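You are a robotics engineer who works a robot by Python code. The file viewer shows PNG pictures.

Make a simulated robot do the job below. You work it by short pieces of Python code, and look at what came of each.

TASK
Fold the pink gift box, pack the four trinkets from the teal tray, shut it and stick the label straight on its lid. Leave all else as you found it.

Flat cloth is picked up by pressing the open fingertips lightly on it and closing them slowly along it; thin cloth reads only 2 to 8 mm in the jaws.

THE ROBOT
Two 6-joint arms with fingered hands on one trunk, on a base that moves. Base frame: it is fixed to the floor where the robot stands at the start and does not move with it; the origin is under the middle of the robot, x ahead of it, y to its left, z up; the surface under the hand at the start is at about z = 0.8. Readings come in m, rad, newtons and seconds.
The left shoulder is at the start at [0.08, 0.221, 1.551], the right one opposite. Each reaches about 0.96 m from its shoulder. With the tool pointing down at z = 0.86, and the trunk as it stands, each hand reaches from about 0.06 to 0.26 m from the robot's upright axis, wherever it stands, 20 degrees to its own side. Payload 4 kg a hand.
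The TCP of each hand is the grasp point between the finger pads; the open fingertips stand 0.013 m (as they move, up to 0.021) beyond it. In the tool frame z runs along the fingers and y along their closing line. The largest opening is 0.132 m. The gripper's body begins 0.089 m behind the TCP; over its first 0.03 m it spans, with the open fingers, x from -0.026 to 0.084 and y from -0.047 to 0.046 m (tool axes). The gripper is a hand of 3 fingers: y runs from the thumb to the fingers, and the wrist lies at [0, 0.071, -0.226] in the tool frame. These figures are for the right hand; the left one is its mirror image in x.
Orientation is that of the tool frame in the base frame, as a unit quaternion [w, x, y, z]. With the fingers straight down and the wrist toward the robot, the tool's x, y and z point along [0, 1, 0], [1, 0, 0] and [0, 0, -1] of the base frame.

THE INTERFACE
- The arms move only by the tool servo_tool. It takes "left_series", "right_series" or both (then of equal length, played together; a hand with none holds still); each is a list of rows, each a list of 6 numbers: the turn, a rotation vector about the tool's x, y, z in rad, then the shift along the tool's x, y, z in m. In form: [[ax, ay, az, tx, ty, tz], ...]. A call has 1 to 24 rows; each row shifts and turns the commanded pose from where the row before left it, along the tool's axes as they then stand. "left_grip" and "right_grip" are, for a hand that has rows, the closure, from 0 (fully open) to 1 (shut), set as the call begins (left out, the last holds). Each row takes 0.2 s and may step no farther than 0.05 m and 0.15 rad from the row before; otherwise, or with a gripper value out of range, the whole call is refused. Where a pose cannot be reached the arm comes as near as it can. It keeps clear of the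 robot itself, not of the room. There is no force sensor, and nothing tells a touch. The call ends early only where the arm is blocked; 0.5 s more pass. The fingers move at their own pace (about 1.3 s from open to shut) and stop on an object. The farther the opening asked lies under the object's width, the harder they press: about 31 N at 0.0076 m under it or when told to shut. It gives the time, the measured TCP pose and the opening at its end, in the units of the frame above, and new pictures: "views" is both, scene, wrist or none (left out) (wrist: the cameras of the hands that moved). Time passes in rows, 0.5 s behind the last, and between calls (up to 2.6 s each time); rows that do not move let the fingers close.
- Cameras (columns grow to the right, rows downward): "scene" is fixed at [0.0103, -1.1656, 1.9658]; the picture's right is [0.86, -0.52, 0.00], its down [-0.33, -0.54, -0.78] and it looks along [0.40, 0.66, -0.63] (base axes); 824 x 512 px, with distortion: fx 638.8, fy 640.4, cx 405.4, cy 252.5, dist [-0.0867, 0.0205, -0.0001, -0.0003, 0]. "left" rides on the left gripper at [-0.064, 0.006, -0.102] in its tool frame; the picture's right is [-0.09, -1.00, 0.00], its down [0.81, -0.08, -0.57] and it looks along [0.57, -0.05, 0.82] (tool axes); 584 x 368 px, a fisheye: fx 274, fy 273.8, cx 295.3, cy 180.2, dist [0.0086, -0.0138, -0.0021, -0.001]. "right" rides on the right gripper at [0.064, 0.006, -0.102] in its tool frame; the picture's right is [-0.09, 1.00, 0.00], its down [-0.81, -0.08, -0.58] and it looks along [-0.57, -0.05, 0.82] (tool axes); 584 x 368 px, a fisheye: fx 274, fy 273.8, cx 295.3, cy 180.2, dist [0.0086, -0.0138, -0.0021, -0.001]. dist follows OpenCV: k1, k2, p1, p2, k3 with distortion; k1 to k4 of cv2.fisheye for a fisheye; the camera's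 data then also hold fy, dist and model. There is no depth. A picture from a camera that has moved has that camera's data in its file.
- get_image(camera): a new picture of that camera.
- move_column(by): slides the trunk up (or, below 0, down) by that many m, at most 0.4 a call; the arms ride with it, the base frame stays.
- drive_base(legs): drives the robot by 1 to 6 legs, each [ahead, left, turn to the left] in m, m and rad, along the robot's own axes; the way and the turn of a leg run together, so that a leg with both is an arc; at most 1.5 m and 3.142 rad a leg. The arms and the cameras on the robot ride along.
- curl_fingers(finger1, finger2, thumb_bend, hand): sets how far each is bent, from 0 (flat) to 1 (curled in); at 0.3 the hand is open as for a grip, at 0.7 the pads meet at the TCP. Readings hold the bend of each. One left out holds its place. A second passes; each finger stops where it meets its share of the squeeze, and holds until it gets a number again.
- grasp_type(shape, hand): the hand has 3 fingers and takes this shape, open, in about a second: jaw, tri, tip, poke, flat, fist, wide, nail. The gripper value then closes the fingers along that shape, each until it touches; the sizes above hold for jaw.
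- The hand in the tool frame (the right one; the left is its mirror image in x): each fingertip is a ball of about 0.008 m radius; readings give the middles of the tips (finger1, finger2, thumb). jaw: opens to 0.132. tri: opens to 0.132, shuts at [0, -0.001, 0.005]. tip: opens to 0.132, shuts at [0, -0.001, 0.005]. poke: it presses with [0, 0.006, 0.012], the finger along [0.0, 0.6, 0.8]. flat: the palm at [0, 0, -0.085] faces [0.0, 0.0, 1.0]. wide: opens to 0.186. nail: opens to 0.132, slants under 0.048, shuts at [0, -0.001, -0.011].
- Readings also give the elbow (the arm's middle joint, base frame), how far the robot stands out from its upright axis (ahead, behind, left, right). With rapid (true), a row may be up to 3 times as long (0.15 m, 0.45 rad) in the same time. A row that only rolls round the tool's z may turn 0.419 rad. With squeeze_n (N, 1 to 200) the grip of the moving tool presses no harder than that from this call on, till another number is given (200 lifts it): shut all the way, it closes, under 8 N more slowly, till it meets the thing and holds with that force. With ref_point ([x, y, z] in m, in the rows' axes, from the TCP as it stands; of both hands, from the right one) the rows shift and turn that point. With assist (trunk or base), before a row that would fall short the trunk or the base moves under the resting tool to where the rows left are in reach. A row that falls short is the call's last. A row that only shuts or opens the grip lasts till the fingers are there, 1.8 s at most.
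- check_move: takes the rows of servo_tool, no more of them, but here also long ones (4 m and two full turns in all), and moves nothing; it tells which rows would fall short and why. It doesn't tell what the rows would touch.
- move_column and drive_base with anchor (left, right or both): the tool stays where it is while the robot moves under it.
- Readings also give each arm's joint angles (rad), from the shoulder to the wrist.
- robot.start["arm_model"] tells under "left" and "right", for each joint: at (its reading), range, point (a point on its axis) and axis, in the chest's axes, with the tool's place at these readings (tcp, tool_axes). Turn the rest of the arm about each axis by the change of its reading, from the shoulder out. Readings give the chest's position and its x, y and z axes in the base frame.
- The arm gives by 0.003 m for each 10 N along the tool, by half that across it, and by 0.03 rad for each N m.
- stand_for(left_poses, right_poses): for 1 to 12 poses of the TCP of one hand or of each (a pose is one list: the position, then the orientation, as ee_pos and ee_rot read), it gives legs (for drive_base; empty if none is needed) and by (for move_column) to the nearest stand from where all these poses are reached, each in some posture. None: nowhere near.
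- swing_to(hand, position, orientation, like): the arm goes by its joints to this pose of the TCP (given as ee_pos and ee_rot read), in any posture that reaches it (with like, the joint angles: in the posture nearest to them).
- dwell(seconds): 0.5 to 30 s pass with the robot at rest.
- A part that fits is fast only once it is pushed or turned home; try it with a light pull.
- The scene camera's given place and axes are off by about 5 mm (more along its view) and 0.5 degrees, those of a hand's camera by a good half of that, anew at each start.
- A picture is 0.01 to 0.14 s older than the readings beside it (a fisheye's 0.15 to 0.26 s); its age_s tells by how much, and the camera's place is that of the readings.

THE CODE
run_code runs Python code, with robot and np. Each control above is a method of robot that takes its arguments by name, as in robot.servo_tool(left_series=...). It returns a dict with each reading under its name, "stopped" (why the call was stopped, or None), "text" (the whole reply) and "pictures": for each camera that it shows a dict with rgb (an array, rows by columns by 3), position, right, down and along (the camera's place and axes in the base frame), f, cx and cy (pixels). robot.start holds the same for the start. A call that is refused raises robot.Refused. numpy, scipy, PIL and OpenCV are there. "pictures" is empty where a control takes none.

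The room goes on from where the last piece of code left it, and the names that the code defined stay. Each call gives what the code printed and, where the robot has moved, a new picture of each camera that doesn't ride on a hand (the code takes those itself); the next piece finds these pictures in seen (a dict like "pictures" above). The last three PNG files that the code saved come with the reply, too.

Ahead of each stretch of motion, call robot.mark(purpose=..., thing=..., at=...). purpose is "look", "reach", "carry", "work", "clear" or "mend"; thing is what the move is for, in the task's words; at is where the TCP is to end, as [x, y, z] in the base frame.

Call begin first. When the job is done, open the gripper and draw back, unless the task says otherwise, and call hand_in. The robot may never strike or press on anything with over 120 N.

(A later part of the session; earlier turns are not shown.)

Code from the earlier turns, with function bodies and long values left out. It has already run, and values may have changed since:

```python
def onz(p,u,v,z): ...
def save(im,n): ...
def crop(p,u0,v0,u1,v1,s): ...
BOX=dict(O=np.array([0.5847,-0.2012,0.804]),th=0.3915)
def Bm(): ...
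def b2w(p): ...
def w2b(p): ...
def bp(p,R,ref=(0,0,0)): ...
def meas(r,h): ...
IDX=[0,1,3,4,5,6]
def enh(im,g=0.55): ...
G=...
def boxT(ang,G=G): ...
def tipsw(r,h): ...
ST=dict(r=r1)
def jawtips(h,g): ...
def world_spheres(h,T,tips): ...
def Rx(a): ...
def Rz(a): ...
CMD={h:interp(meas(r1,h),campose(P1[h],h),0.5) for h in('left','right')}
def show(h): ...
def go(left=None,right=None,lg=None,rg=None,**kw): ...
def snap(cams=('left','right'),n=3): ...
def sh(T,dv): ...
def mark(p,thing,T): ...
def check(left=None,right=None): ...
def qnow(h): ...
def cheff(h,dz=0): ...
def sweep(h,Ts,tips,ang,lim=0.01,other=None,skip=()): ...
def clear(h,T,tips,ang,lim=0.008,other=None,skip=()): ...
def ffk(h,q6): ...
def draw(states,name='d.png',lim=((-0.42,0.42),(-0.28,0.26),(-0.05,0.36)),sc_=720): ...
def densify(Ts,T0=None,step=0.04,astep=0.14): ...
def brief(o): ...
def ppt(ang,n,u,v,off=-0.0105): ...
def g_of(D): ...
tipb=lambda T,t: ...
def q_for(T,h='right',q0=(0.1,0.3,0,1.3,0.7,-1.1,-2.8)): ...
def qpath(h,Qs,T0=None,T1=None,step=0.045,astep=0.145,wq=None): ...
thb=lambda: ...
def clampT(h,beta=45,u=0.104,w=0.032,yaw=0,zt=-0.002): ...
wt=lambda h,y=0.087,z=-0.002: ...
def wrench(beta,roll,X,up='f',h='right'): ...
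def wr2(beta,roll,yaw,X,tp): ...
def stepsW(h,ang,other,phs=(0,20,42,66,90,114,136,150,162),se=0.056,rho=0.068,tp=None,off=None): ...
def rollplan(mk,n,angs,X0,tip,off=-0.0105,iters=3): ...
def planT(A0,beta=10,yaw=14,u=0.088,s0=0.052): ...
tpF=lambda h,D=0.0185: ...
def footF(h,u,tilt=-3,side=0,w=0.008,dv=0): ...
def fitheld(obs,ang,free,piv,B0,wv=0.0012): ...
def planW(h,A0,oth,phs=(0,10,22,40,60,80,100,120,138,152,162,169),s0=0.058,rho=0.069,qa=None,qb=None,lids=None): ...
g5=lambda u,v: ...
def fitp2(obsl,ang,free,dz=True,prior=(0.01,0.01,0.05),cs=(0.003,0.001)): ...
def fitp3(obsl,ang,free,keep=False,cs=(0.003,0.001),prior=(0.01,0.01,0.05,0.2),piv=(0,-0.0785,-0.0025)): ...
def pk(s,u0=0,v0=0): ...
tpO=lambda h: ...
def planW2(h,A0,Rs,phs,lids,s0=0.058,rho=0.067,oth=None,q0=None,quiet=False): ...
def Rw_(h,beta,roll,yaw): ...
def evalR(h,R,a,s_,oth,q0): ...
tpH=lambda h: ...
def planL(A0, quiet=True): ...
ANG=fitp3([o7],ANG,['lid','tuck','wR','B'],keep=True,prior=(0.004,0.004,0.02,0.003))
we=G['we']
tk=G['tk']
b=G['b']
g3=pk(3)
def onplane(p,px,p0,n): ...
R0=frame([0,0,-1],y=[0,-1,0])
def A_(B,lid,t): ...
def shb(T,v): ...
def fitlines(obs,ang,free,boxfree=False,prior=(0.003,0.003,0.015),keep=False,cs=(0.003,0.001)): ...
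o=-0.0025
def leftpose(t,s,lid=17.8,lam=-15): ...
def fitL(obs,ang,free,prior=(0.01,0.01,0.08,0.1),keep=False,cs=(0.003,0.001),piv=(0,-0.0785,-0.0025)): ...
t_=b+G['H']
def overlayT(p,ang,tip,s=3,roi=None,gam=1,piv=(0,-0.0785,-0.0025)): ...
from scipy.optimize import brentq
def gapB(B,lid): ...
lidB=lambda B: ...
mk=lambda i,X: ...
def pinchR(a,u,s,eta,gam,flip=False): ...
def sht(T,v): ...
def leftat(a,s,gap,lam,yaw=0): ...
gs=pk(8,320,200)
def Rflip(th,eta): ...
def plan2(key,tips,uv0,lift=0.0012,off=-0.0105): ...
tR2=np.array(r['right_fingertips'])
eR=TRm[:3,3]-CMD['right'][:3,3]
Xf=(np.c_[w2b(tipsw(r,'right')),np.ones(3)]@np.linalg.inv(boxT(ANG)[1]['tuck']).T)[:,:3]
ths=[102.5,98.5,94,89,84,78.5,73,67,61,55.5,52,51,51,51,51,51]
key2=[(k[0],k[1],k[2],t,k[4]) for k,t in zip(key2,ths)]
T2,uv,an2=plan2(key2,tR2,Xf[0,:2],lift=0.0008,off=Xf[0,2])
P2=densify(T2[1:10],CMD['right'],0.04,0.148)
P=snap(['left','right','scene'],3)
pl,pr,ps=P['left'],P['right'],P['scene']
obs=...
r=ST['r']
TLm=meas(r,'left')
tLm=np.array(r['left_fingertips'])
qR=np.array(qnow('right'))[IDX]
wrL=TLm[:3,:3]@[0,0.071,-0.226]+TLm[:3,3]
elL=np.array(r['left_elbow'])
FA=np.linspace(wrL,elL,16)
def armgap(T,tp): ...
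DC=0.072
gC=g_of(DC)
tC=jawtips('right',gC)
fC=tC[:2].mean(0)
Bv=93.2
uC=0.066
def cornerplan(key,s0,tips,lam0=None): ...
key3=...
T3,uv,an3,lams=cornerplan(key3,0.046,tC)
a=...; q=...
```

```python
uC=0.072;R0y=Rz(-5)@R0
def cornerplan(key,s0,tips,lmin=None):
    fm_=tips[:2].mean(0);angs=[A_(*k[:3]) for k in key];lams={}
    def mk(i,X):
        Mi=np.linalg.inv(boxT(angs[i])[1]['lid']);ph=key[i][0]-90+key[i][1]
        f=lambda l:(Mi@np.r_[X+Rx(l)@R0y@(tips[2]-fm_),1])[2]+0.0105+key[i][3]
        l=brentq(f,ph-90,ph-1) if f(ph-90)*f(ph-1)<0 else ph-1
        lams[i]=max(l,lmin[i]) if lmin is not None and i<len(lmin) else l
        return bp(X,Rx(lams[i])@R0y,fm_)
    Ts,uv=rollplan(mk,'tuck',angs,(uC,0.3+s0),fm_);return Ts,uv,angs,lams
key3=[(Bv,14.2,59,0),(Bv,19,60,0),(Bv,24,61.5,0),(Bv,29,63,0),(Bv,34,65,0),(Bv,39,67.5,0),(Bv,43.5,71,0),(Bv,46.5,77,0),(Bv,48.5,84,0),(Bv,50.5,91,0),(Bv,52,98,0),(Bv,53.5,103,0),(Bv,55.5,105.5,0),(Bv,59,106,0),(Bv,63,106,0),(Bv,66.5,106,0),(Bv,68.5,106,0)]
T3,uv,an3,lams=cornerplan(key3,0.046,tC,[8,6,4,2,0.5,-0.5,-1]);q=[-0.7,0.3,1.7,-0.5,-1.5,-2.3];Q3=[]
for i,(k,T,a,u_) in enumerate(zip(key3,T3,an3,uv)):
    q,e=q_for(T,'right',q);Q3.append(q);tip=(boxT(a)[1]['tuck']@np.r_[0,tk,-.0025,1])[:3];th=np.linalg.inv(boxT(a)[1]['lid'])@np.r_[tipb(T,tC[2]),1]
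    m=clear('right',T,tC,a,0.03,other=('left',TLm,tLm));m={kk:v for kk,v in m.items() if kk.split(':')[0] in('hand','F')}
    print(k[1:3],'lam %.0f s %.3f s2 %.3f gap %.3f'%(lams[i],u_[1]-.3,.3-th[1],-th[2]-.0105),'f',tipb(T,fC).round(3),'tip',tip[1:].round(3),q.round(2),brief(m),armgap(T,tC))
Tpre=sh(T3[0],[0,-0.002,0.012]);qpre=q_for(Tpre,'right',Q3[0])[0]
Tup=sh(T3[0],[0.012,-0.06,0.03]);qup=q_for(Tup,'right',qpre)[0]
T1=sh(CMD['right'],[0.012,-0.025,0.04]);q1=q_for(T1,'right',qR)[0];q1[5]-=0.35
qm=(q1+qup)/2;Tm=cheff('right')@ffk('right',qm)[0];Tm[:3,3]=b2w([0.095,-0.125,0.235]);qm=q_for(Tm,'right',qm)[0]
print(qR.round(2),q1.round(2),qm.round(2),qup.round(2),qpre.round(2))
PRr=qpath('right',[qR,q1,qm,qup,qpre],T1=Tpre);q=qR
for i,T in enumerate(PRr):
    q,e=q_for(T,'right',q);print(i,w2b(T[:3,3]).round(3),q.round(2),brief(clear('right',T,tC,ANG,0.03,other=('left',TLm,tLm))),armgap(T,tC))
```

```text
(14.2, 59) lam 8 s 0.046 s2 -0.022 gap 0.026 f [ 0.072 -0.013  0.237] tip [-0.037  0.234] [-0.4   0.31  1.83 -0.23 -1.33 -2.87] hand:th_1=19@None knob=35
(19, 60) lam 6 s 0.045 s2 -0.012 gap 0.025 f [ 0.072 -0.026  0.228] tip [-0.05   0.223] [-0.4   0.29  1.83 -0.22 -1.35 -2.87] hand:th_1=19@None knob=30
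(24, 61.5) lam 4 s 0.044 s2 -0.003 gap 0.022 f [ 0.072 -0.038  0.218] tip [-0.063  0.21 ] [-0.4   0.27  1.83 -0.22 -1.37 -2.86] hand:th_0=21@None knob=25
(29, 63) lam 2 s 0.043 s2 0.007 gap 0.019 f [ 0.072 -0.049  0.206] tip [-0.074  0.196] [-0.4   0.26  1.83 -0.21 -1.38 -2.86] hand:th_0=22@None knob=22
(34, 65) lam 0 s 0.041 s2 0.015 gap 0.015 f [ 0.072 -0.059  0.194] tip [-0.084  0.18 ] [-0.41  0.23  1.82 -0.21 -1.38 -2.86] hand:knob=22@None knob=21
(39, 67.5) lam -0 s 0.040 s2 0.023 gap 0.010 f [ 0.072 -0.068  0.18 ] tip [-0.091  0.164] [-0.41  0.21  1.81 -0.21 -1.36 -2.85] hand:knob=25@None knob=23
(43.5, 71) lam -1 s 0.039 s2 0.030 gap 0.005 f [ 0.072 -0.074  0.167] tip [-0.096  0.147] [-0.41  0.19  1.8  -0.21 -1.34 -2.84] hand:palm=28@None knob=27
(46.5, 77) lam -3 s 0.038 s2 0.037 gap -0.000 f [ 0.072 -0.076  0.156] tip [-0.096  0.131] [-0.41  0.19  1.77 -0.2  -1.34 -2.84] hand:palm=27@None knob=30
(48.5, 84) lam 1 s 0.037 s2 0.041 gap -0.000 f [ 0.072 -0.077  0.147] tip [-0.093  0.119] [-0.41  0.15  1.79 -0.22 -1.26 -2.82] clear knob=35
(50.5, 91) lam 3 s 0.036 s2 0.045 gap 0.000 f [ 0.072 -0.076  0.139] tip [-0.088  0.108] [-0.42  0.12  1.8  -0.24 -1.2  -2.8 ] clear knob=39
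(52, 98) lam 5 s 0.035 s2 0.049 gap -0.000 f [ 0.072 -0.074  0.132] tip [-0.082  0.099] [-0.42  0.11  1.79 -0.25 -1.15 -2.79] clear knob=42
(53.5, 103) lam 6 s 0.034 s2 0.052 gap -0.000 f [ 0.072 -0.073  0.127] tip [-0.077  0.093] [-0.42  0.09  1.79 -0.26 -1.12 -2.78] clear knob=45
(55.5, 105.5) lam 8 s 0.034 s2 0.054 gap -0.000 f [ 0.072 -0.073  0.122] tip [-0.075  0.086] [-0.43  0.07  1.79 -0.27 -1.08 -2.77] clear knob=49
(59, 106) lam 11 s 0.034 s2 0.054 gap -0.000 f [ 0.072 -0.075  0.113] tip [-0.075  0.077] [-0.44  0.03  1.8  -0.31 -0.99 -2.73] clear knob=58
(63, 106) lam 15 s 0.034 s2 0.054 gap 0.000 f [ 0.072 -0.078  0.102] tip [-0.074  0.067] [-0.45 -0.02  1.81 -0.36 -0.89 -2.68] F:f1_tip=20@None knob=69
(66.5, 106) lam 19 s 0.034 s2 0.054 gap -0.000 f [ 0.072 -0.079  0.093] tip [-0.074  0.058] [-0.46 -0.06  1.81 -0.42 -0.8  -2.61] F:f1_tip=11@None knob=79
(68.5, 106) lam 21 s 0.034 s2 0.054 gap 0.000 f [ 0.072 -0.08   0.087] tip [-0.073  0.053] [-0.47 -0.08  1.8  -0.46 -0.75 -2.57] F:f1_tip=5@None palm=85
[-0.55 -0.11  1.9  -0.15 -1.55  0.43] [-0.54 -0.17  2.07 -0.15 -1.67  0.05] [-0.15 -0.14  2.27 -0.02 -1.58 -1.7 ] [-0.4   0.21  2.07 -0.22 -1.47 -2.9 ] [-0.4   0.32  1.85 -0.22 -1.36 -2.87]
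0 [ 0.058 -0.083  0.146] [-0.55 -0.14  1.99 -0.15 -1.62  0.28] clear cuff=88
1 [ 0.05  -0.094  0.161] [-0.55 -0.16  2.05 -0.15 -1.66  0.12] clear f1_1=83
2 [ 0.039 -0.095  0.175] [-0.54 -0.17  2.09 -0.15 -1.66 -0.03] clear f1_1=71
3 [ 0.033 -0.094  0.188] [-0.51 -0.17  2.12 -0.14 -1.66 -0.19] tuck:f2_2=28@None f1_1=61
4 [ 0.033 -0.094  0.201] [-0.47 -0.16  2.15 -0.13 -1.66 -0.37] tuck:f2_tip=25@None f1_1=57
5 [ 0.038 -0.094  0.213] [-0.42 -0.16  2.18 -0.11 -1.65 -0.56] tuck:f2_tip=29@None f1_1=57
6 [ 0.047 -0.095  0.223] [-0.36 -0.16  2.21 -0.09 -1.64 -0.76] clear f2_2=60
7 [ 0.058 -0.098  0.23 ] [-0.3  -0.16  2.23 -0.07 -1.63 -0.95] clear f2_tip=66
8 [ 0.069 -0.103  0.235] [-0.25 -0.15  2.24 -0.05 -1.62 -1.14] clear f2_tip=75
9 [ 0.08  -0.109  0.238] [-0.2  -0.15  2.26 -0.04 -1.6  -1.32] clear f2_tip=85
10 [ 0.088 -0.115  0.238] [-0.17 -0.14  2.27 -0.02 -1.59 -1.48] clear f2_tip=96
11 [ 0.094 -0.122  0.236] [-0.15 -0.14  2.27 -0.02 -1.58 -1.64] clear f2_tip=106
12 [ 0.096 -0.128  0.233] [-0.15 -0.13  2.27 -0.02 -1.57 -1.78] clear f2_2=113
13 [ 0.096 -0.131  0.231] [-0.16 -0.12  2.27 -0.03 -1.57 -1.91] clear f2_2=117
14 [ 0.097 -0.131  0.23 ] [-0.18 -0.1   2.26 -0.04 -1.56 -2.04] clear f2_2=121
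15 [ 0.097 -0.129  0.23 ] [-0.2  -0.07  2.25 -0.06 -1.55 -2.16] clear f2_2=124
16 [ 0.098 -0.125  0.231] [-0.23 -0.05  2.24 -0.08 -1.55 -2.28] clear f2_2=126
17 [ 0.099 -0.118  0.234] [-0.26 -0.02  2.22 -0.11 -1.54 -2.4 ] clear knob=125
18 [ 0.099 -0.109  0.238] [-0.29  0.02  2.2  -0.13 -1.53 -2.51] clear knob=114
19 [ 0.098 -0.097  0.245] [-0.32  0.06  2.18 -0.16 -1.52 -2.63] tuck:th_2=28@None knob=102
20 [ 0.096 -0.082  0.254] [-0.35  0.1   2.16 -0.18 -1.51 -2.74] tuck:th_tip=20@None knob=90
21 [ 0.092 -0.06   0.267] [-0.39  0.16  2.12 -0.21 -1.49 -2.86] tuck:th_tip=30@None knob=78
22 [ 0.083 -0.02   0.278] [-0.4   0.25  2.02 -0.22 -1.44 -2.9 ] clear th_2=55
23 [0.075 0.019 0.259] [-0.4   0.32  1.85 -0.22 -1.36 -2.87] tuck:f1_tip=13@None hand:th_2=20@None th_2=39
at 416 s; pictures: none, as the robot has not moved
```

```python
check(right=PRr)
mark('mend','lid of the pink gift box',Tpre)
go(right=PRr,rg=gC)
P=snap(['right','scene'],3)
save(overlayT(P['scene'],ANG,0,8,(320,200,470,400)),'c.png');save(overlayT(P['right'],ANG,0,gam=0.8),'b.png');show('left')
```

```text
every row is in reach
right fingertips at the last pose, as now bent (base frame): [[0.634, -0.263, 1.062], [0.622, -0.24, 1.057], [0.676, -0.241, 1.067]]
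right t 422.8 tcp [0.0765 0.0181 0.2591] err mm [ 1.4 -0.8  0.4] deg [-0.1  0.2  0.2] gap 0.0542 q [-0.39  0.32  1.86 -0.22 -1.37 -2.88] 
   tips tool [[12.3, 34.5, 5.4], [-11.9, 36.2, 5.0], [0.4, -36.2, 3.4]] box [[85.8, -16.3, 248.9], [61.5, -16.0, 249.4], [79.9, 54.2, 260.7]]
left t 422.8 tcp [0.0569 0.1593 0.0705] err mm [-0.4 -1.3  1.5] deg [ 0.3 -0.2 -0.3] gap 0.1315 q [-0.29  0.59  0.84 -0.27 -0.58 -2.37] 
   tips tool [[-12.0, 73.2, 4.5], [12.3, 74.1, 4.9], [0.0, -74.9, 4.2]] box [[50.4, 87.2, 53.6], [73.7, 86.6, 60.8], [54.5, 234.1, 75.6]]
at 423 s; pictures: scene, c.png, b.png
```

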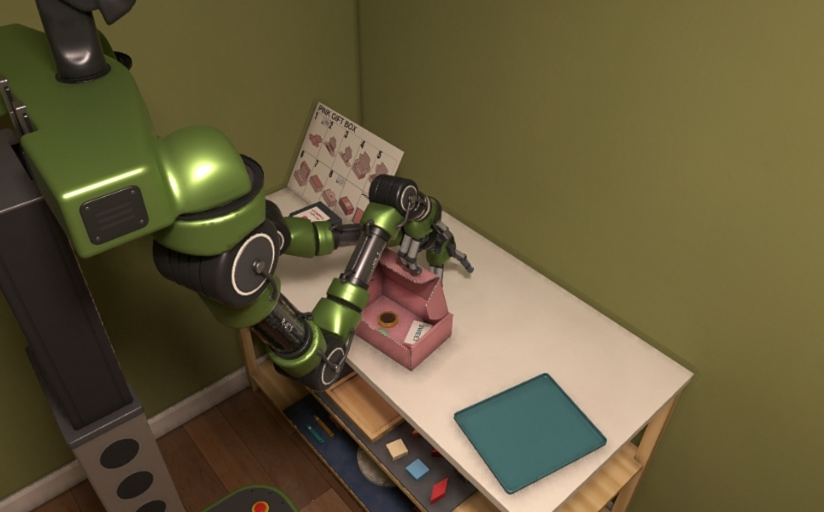

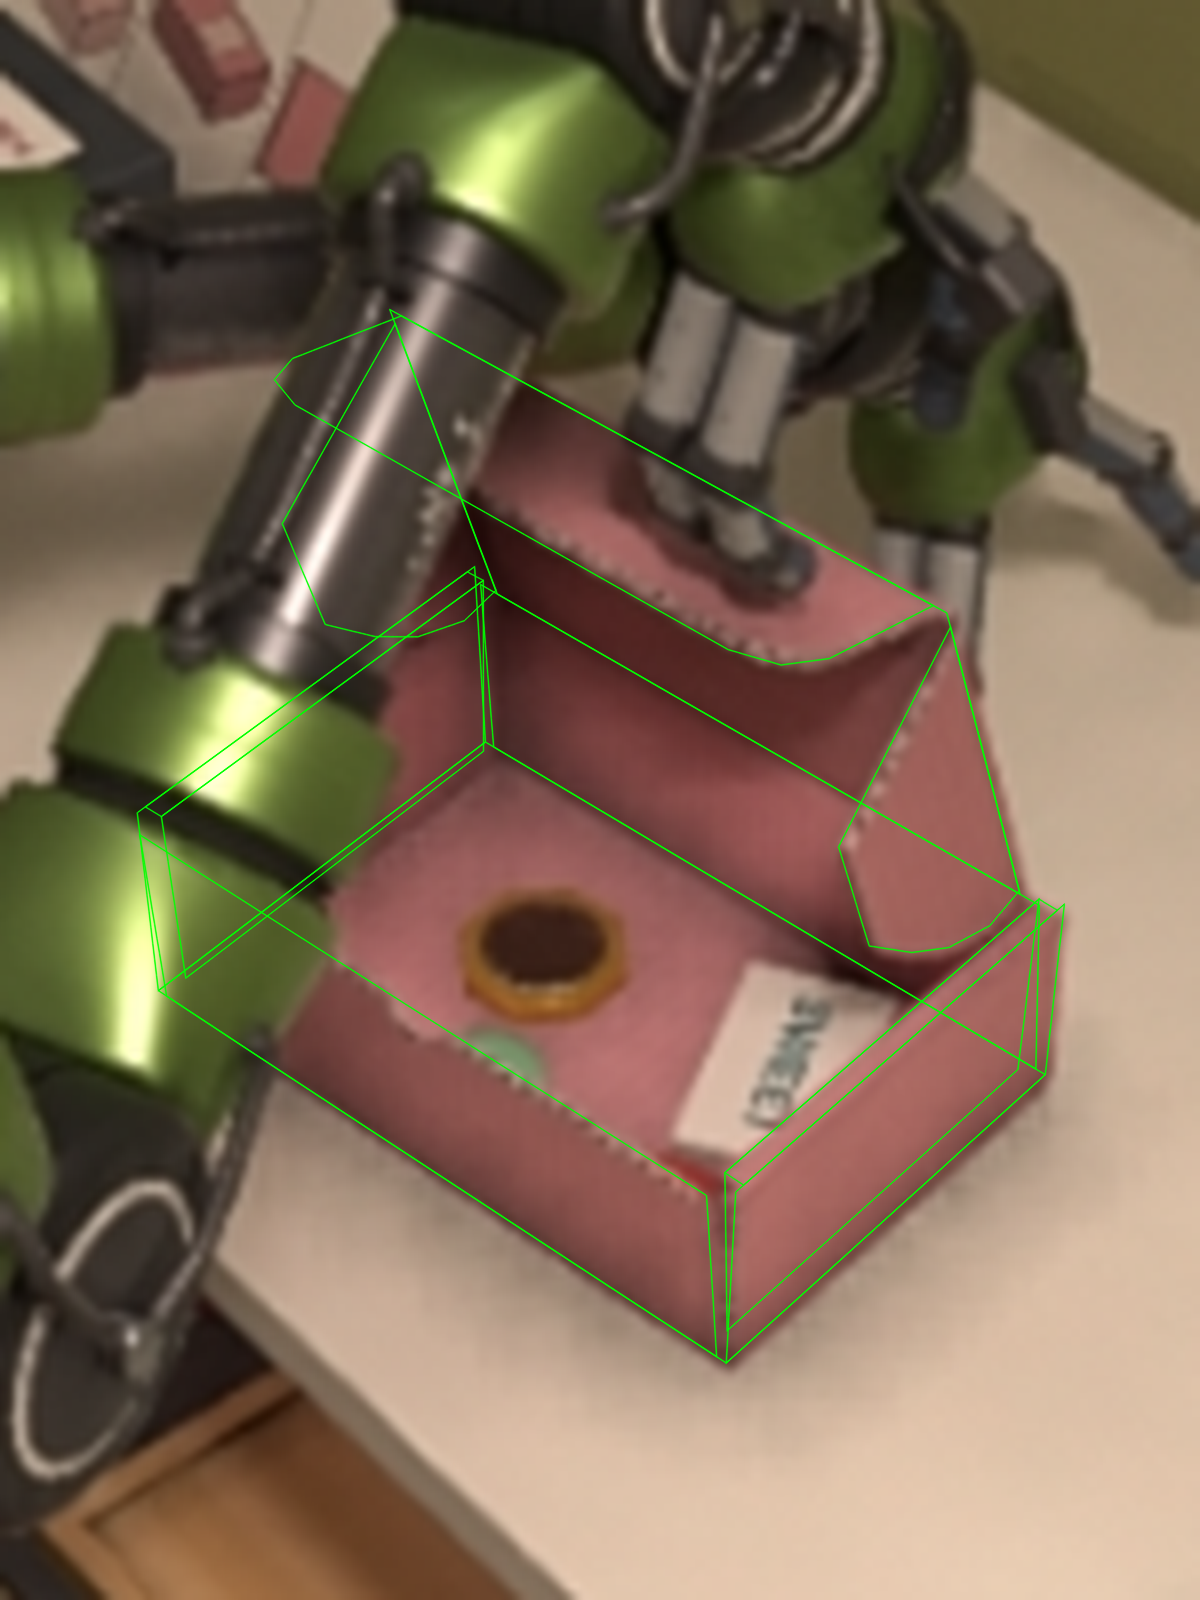

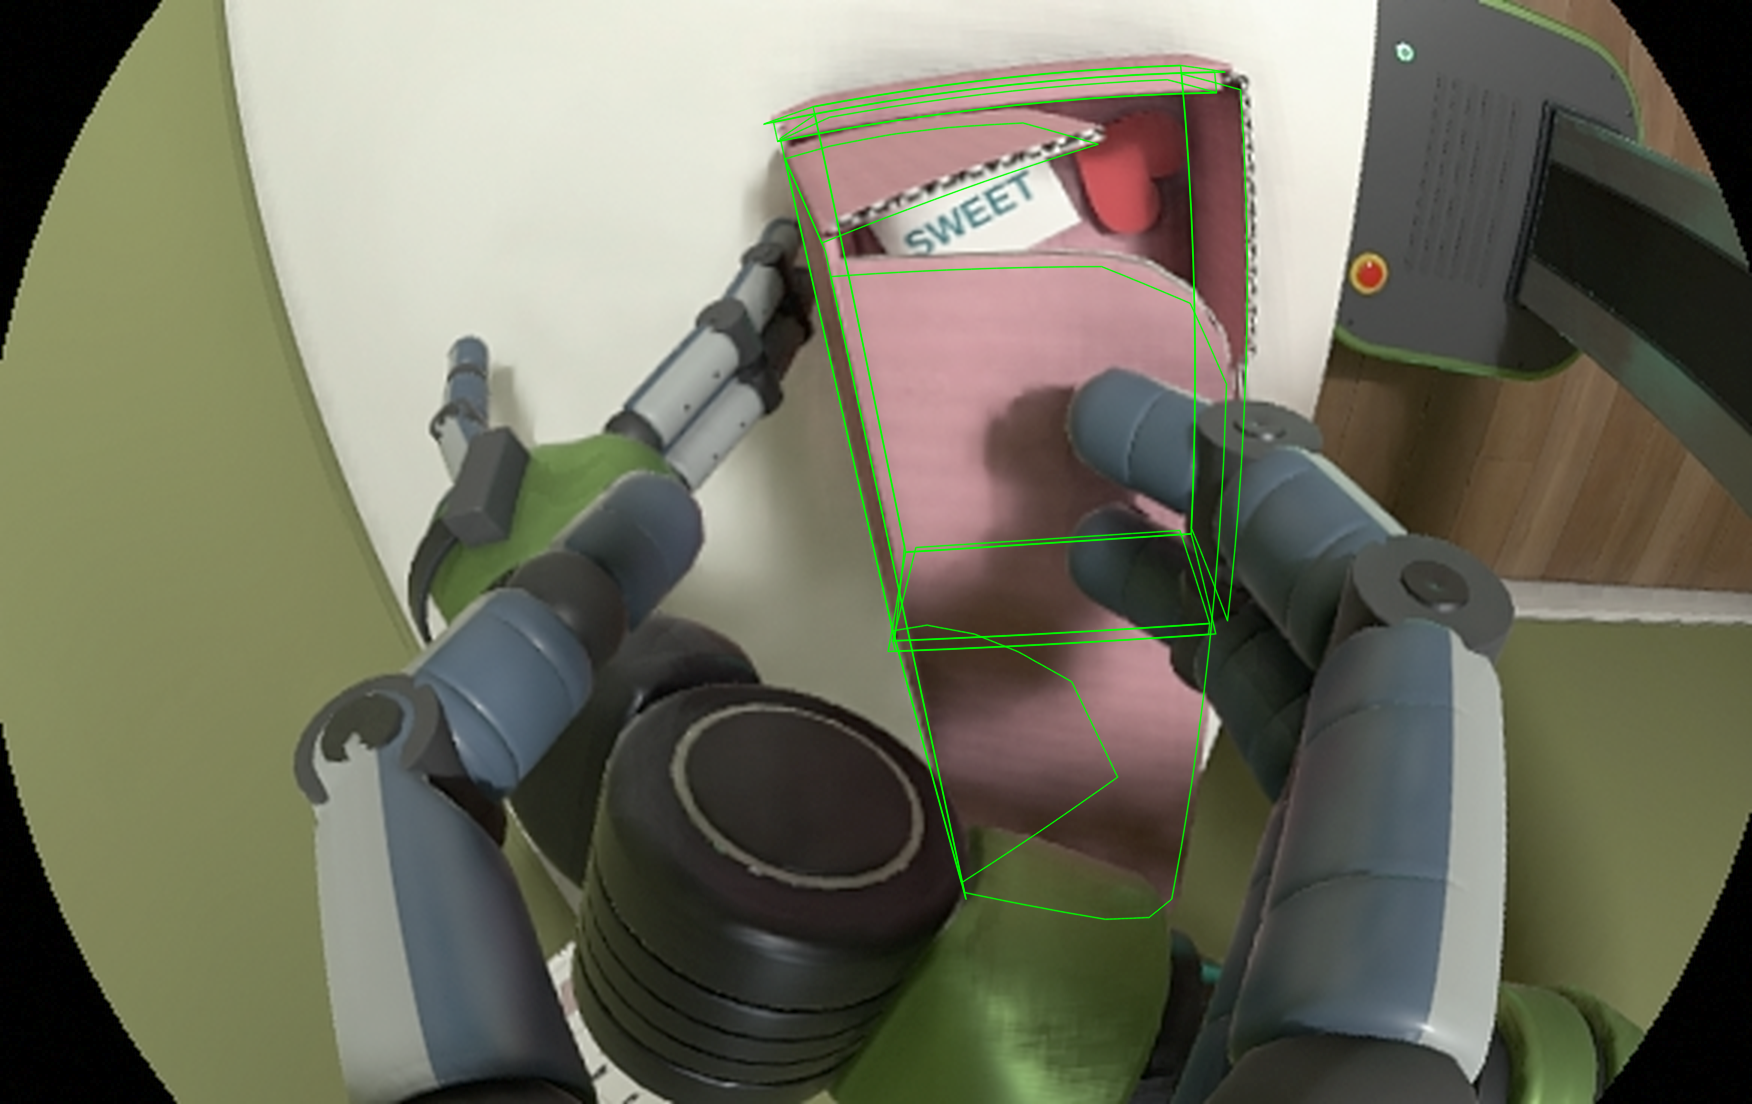

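```python
pr=snap(['right'],6)['right']
save(enh(crop(pr,340,10,430,100,16),0.6),'a.png')
gz=pk(16,340,10)
```

```text
at 423 s; pictures: a.png
```

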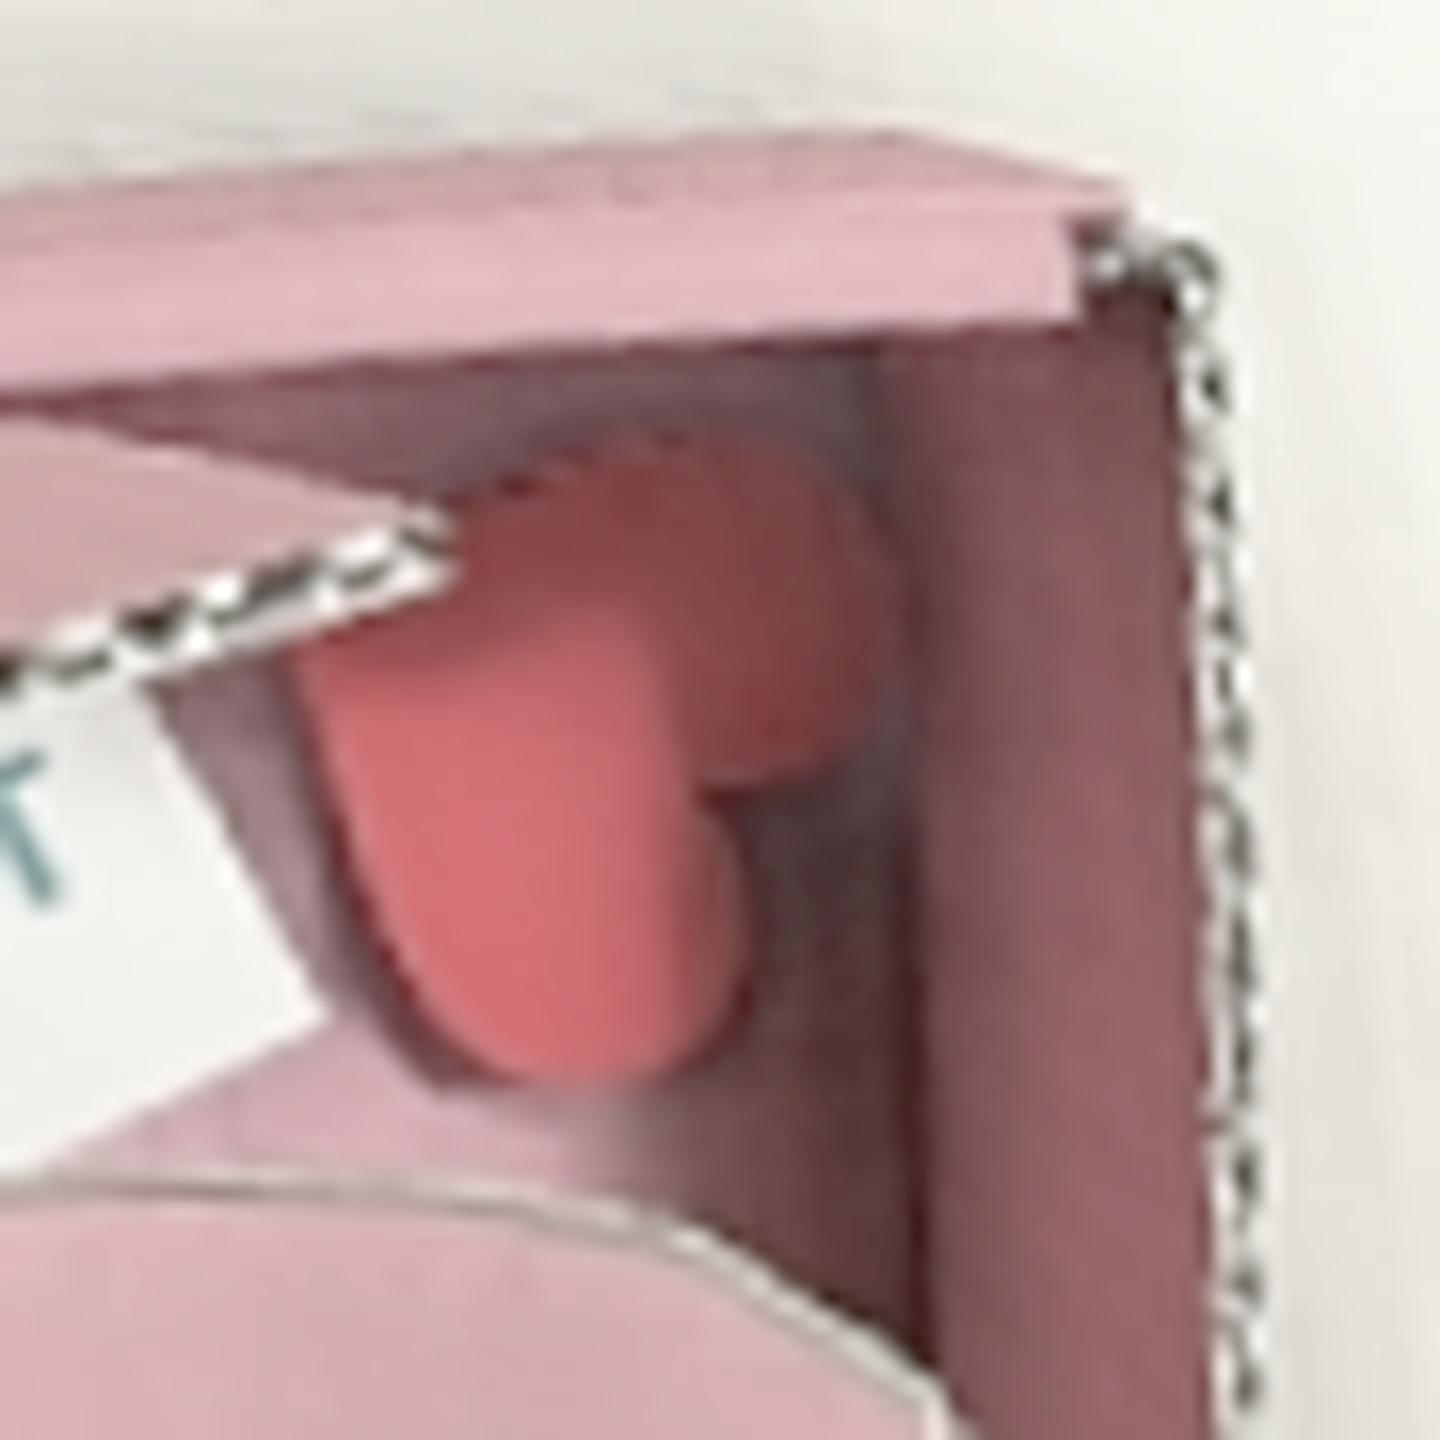

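```python
for nm,px,h in[('heart lobe',(888,620),0.013),('floor edge',(912,640),0.0),('floor edge2',(922,1250),0.0),('F top inner',(1192,620),0.073),('heart right',(670,432),0.013),('wall top inner',(670,345),0.075)]:
    print(nm,w2b(onz(pr,*gz(*px),0.8059+h)).round(4))
BOX['O'][:2]+=Bm()[:2,:2]@[0.0015,0.001]
r=ST['r'];tC=np.array(r['right_fingertips']);tC[:,2]=[.005,.005,.004];fC=tC[:2].mean(0);eR=np.array(Bm()@[0.001,-0.0005,0.0005])
T3,uv,an3,lams=cornerplan(key3,0.046,tC,[8,6,4,2,0.5,-0.5,-1])
for T in T3: T[:3,3]-=eR
P3=T3[:7];check(right=P3)
mark('work','lid of the pink gift box',P3[-1])
go(right=P3)
P=snap(['left','right','scene'],3);a=an3[6]
save(overlayT(P['scene'],a,0,8,(320,200,470,400)),'c.png');save(overlayT(P['right'],a,0,gam=0.8),'b.png');show('left')
```

```text
heart lobe [ 0.0849 -0.0744  0.013 ]
floor edge [ 0.081  -0.0788 -0.    ]
floor edge2 [ 0.029  -0.0771  0.    ]
F top inner [ 0.0944 -0.0828  0.073 ]
heart right [ 0.1005 -0.0587  0.013 ]
wall top inner [ 0.1137 -0.05    0.075 ]
every row is in reach
right fingertips at the last pose, as now bent (base frame): [[0.549, -0.286, 0.972], [0.543, -0.263, 0.973], [0.617, -0.259, 0.973]]
right t 424.7 tcp [ 0.0741 -0.039   0.1721] err mm [ 0.2 -0.5  1.1] deg [0.2 0.4 0.1] gap 0.055 q [-0.4   0.18  1.81 -0.2  -1.34 -2.84] 
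   tips tool [[11.9, 35.6, 5.4], [-11.9, 36.2, 5.0], [0.4, -36.2, 3.4]] box [[82.9, -75.6, 167.2], [59.1, -74.1, 167.7], [77.5, -3.0, 168.2]]
left t 424.7 tcp [0.0554 0.1584 0.0705] err mm [-0.4 -1.2  1.5] deg [ 0.3 -0.2 -0.3] gap 0.1315 q [-0.29  0.59  0.83 -0.27 -0.57 -2.37] 
   tips tool [[-12.0, 73.2, 4.5], [12.3, 74.1, 4.9], [0.0, -74.9, 4.2]] box [[49.0, 86.3, 53.6], [72.2, 85.7, 60.8], [53.0, 233.2, 75.6]]
at 425 s; pictures: scene, c.png, b.png
```

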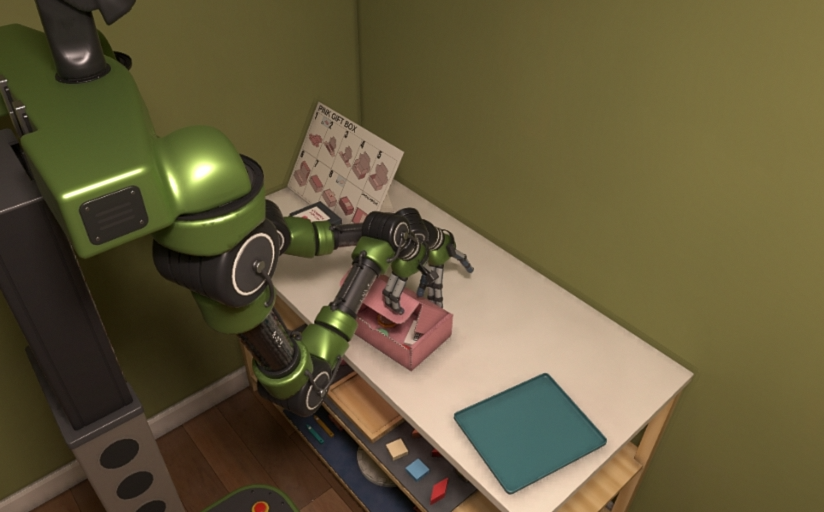

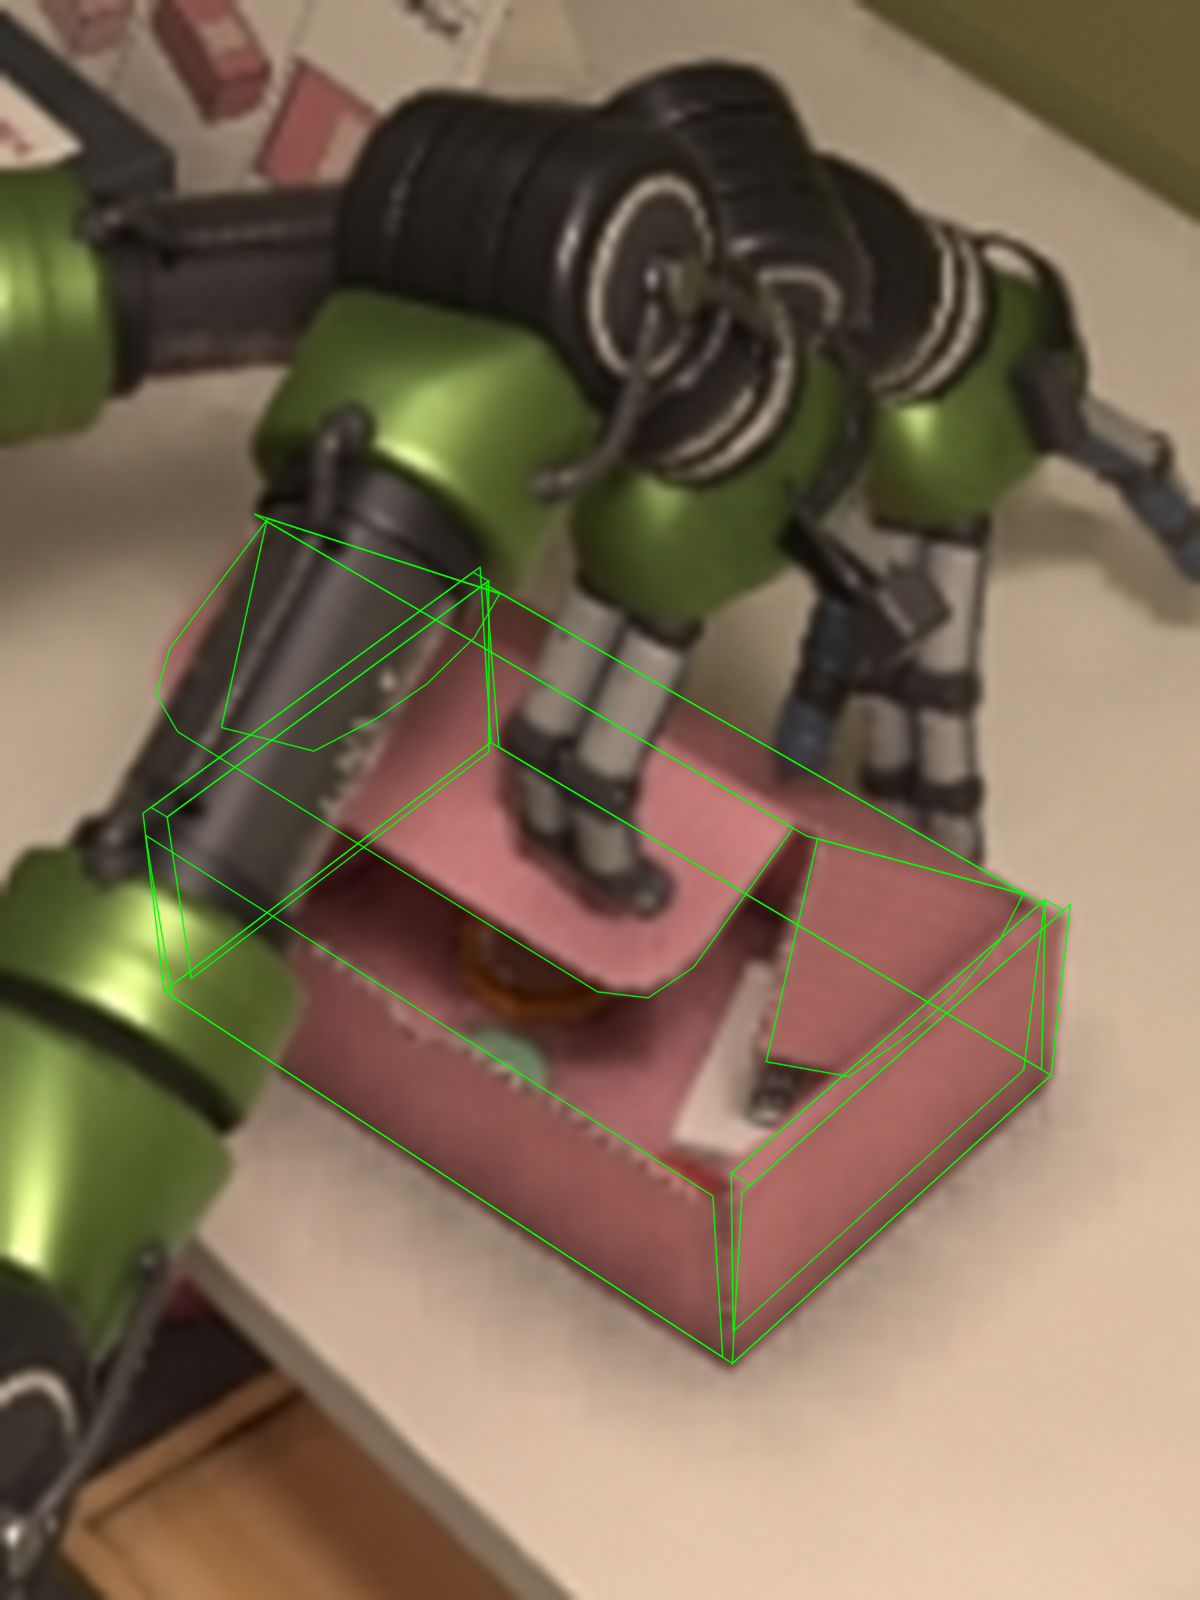

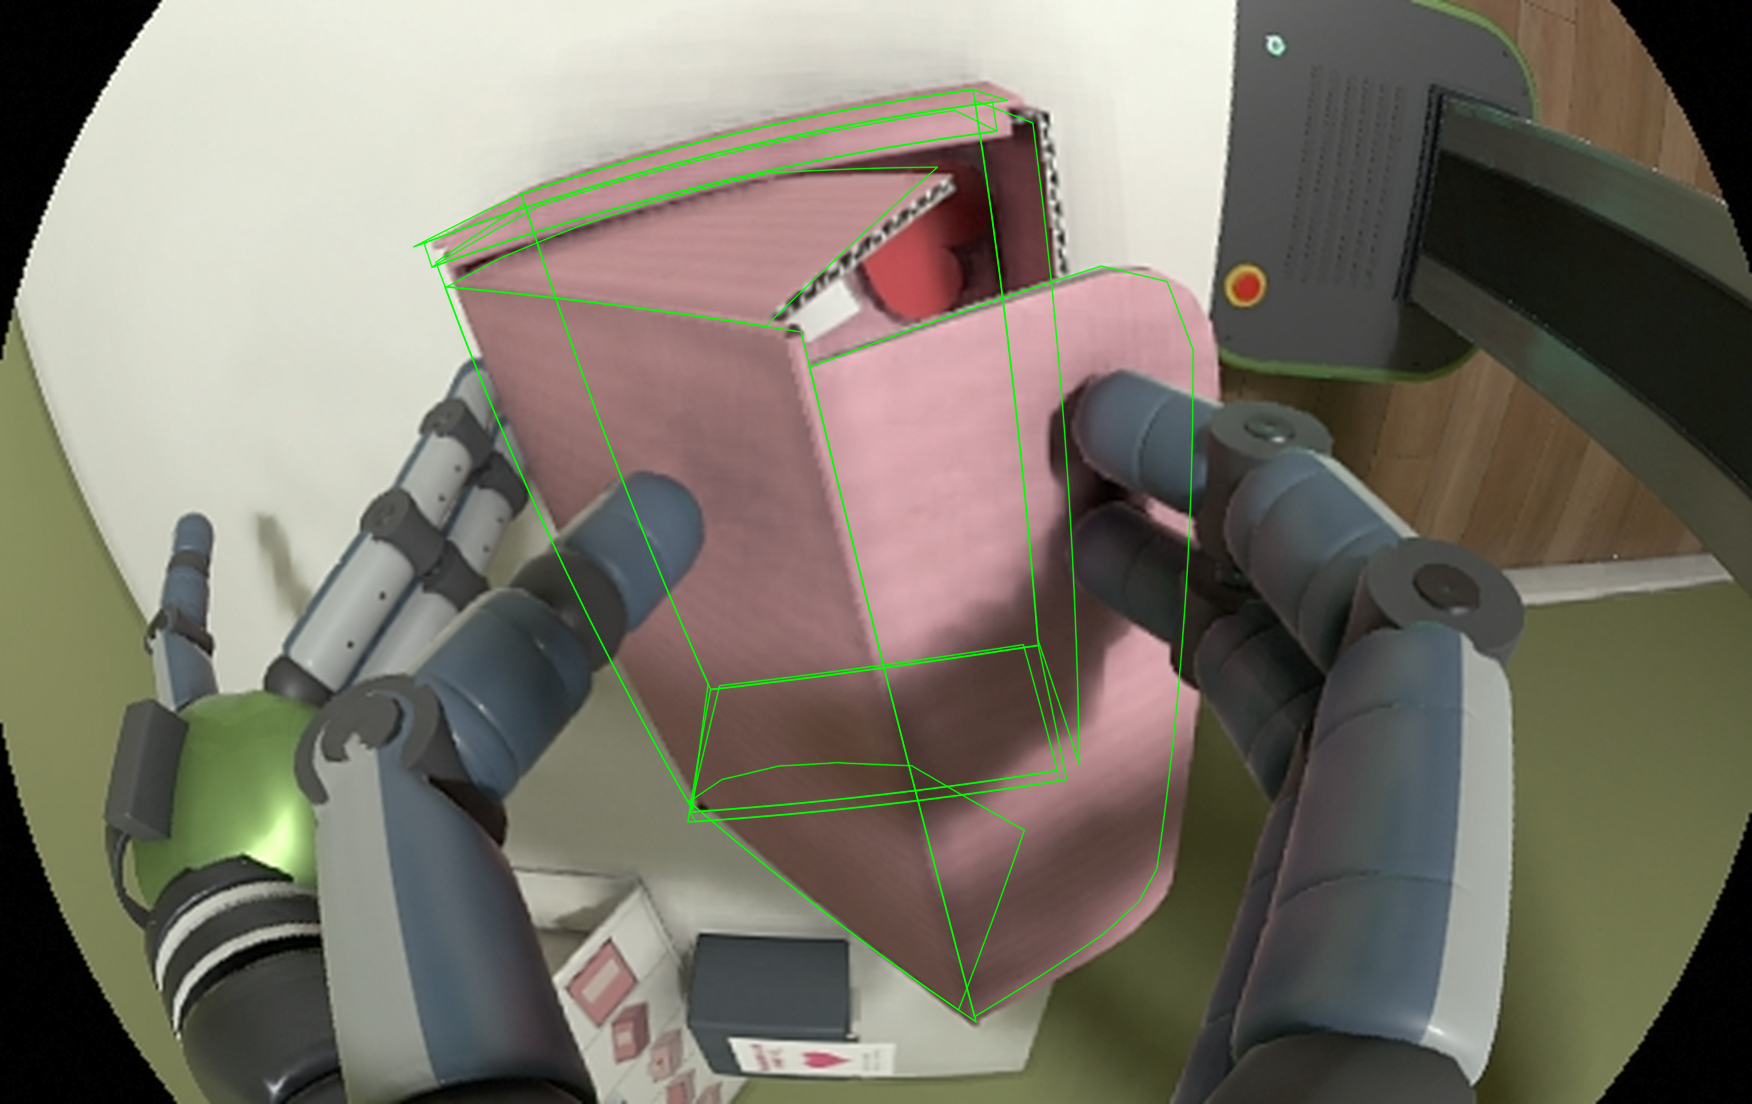

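```python
import inspect
P=snap(('scene','left','right'))
an=A_(93.2,43.5,70)
save(overlayT(P['right'],an,0,s=3),'r.png')
save(crop(P['scene'],320,170,500,400,5),'s.png')
save(crop(P['left'],0,0,584,368,3),'l.png')
print(BOX, qnow('right'), w2b(tipsw(ST['r'],'right')))
for i in range(6,17):
    a=A_(*key3[i][:3]); print(i,key3[i], 'tip',ppt(a,'tuck',0,tk,0).round(4), 'crease',ppt(a,'lid',0,0.3,0).round(4), w2b(T3[i][:3,3]).round(4))
```

```text
{'O': array([ 0.5955, -0.1851,  0.8059]), 'th': np.float64(0.30335559739578105)} [-0.405  0.185  0.     1.808 -0.204 -1.335 -2.84 ] [[ 0.0829 -0.0756  0.1672]
 [ 0.0591 -0.0741  0.1677]
 [ 0.0775 -0.003   0.1682]]
6 (93.2, 43.5, 71, 0) tip [ 0.     -0.0951  0.1443] crease [ 0.     -0.0349  0.1759] [ 0.0739 -0.0385  0.171 ]
7 (93.2, 46.5, 77, 0) tip [ 0.     -0.0946  0.1295] crease [ 0.     -0.0401  0.1701] [ 0.0739 -0.0406  0.1592]
8 (93.2, 48.5, 84, 0) tip [ 0.     -0.0909  0.1174] crease [ 0.     -0.0434  0.1661] [ 0.0739 -0.041   0.1523]
9 (93.2, 50.5, 91, 0) tip [ 0.     -0.0858  0.1065] crease [ 0.     -0.0465  0.162 ] [ 0.0739 -0.0405  0.1455]
10 (93.2, 52, 98, 0) tip [ 0.     -0.0795  0.0981] crease [ 0.     -0.0488  0.1588] [ 0.0739 -0.0388  0.14  ]
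11 (93.2, 53.5, 103, 0) tip [ 0.     -0.0746  0.0918] crease [ 0.     -0.051   0.1556] [ 0.0739 -0.0377  0.1355]
12 (93.2, 55.5, 105.5, 0) tip [ 0.     -0.0723  0.0858] crease [ 0.     -0.0537  0.1512] [ 0.0739 -0.0383  0.1309]
13 (93.2, 59, 106, 0) tip [ 0.     -0.0721  0.0768] crease [ 0.     -0.0582  0.1433] [ 0.0739 -0.0413  0.1238]
14 (93.2, 63, 106, 0) tip [ 0.     -0.072   0.0666] crease [ 0.     -0.0627  0.134 ] [ 0.0739 -0.0446  0.1157]
15 (93.2, 66.5, 106, 0) tip [ 0.     -0.0712  0.0578] crease [ 0.     -0.0661  0.1256] [ 0.0739 -0.0469  0.1084]
16 (93.2, 68.5, 106, 0) tip [ 0.     -0.0706  0.0528] crease [ 0.     -0.0679  0.1207] [ 0.0739 -0.0481  0.1042]
at 425 s; pictures: r.png, s.png, l.png
```

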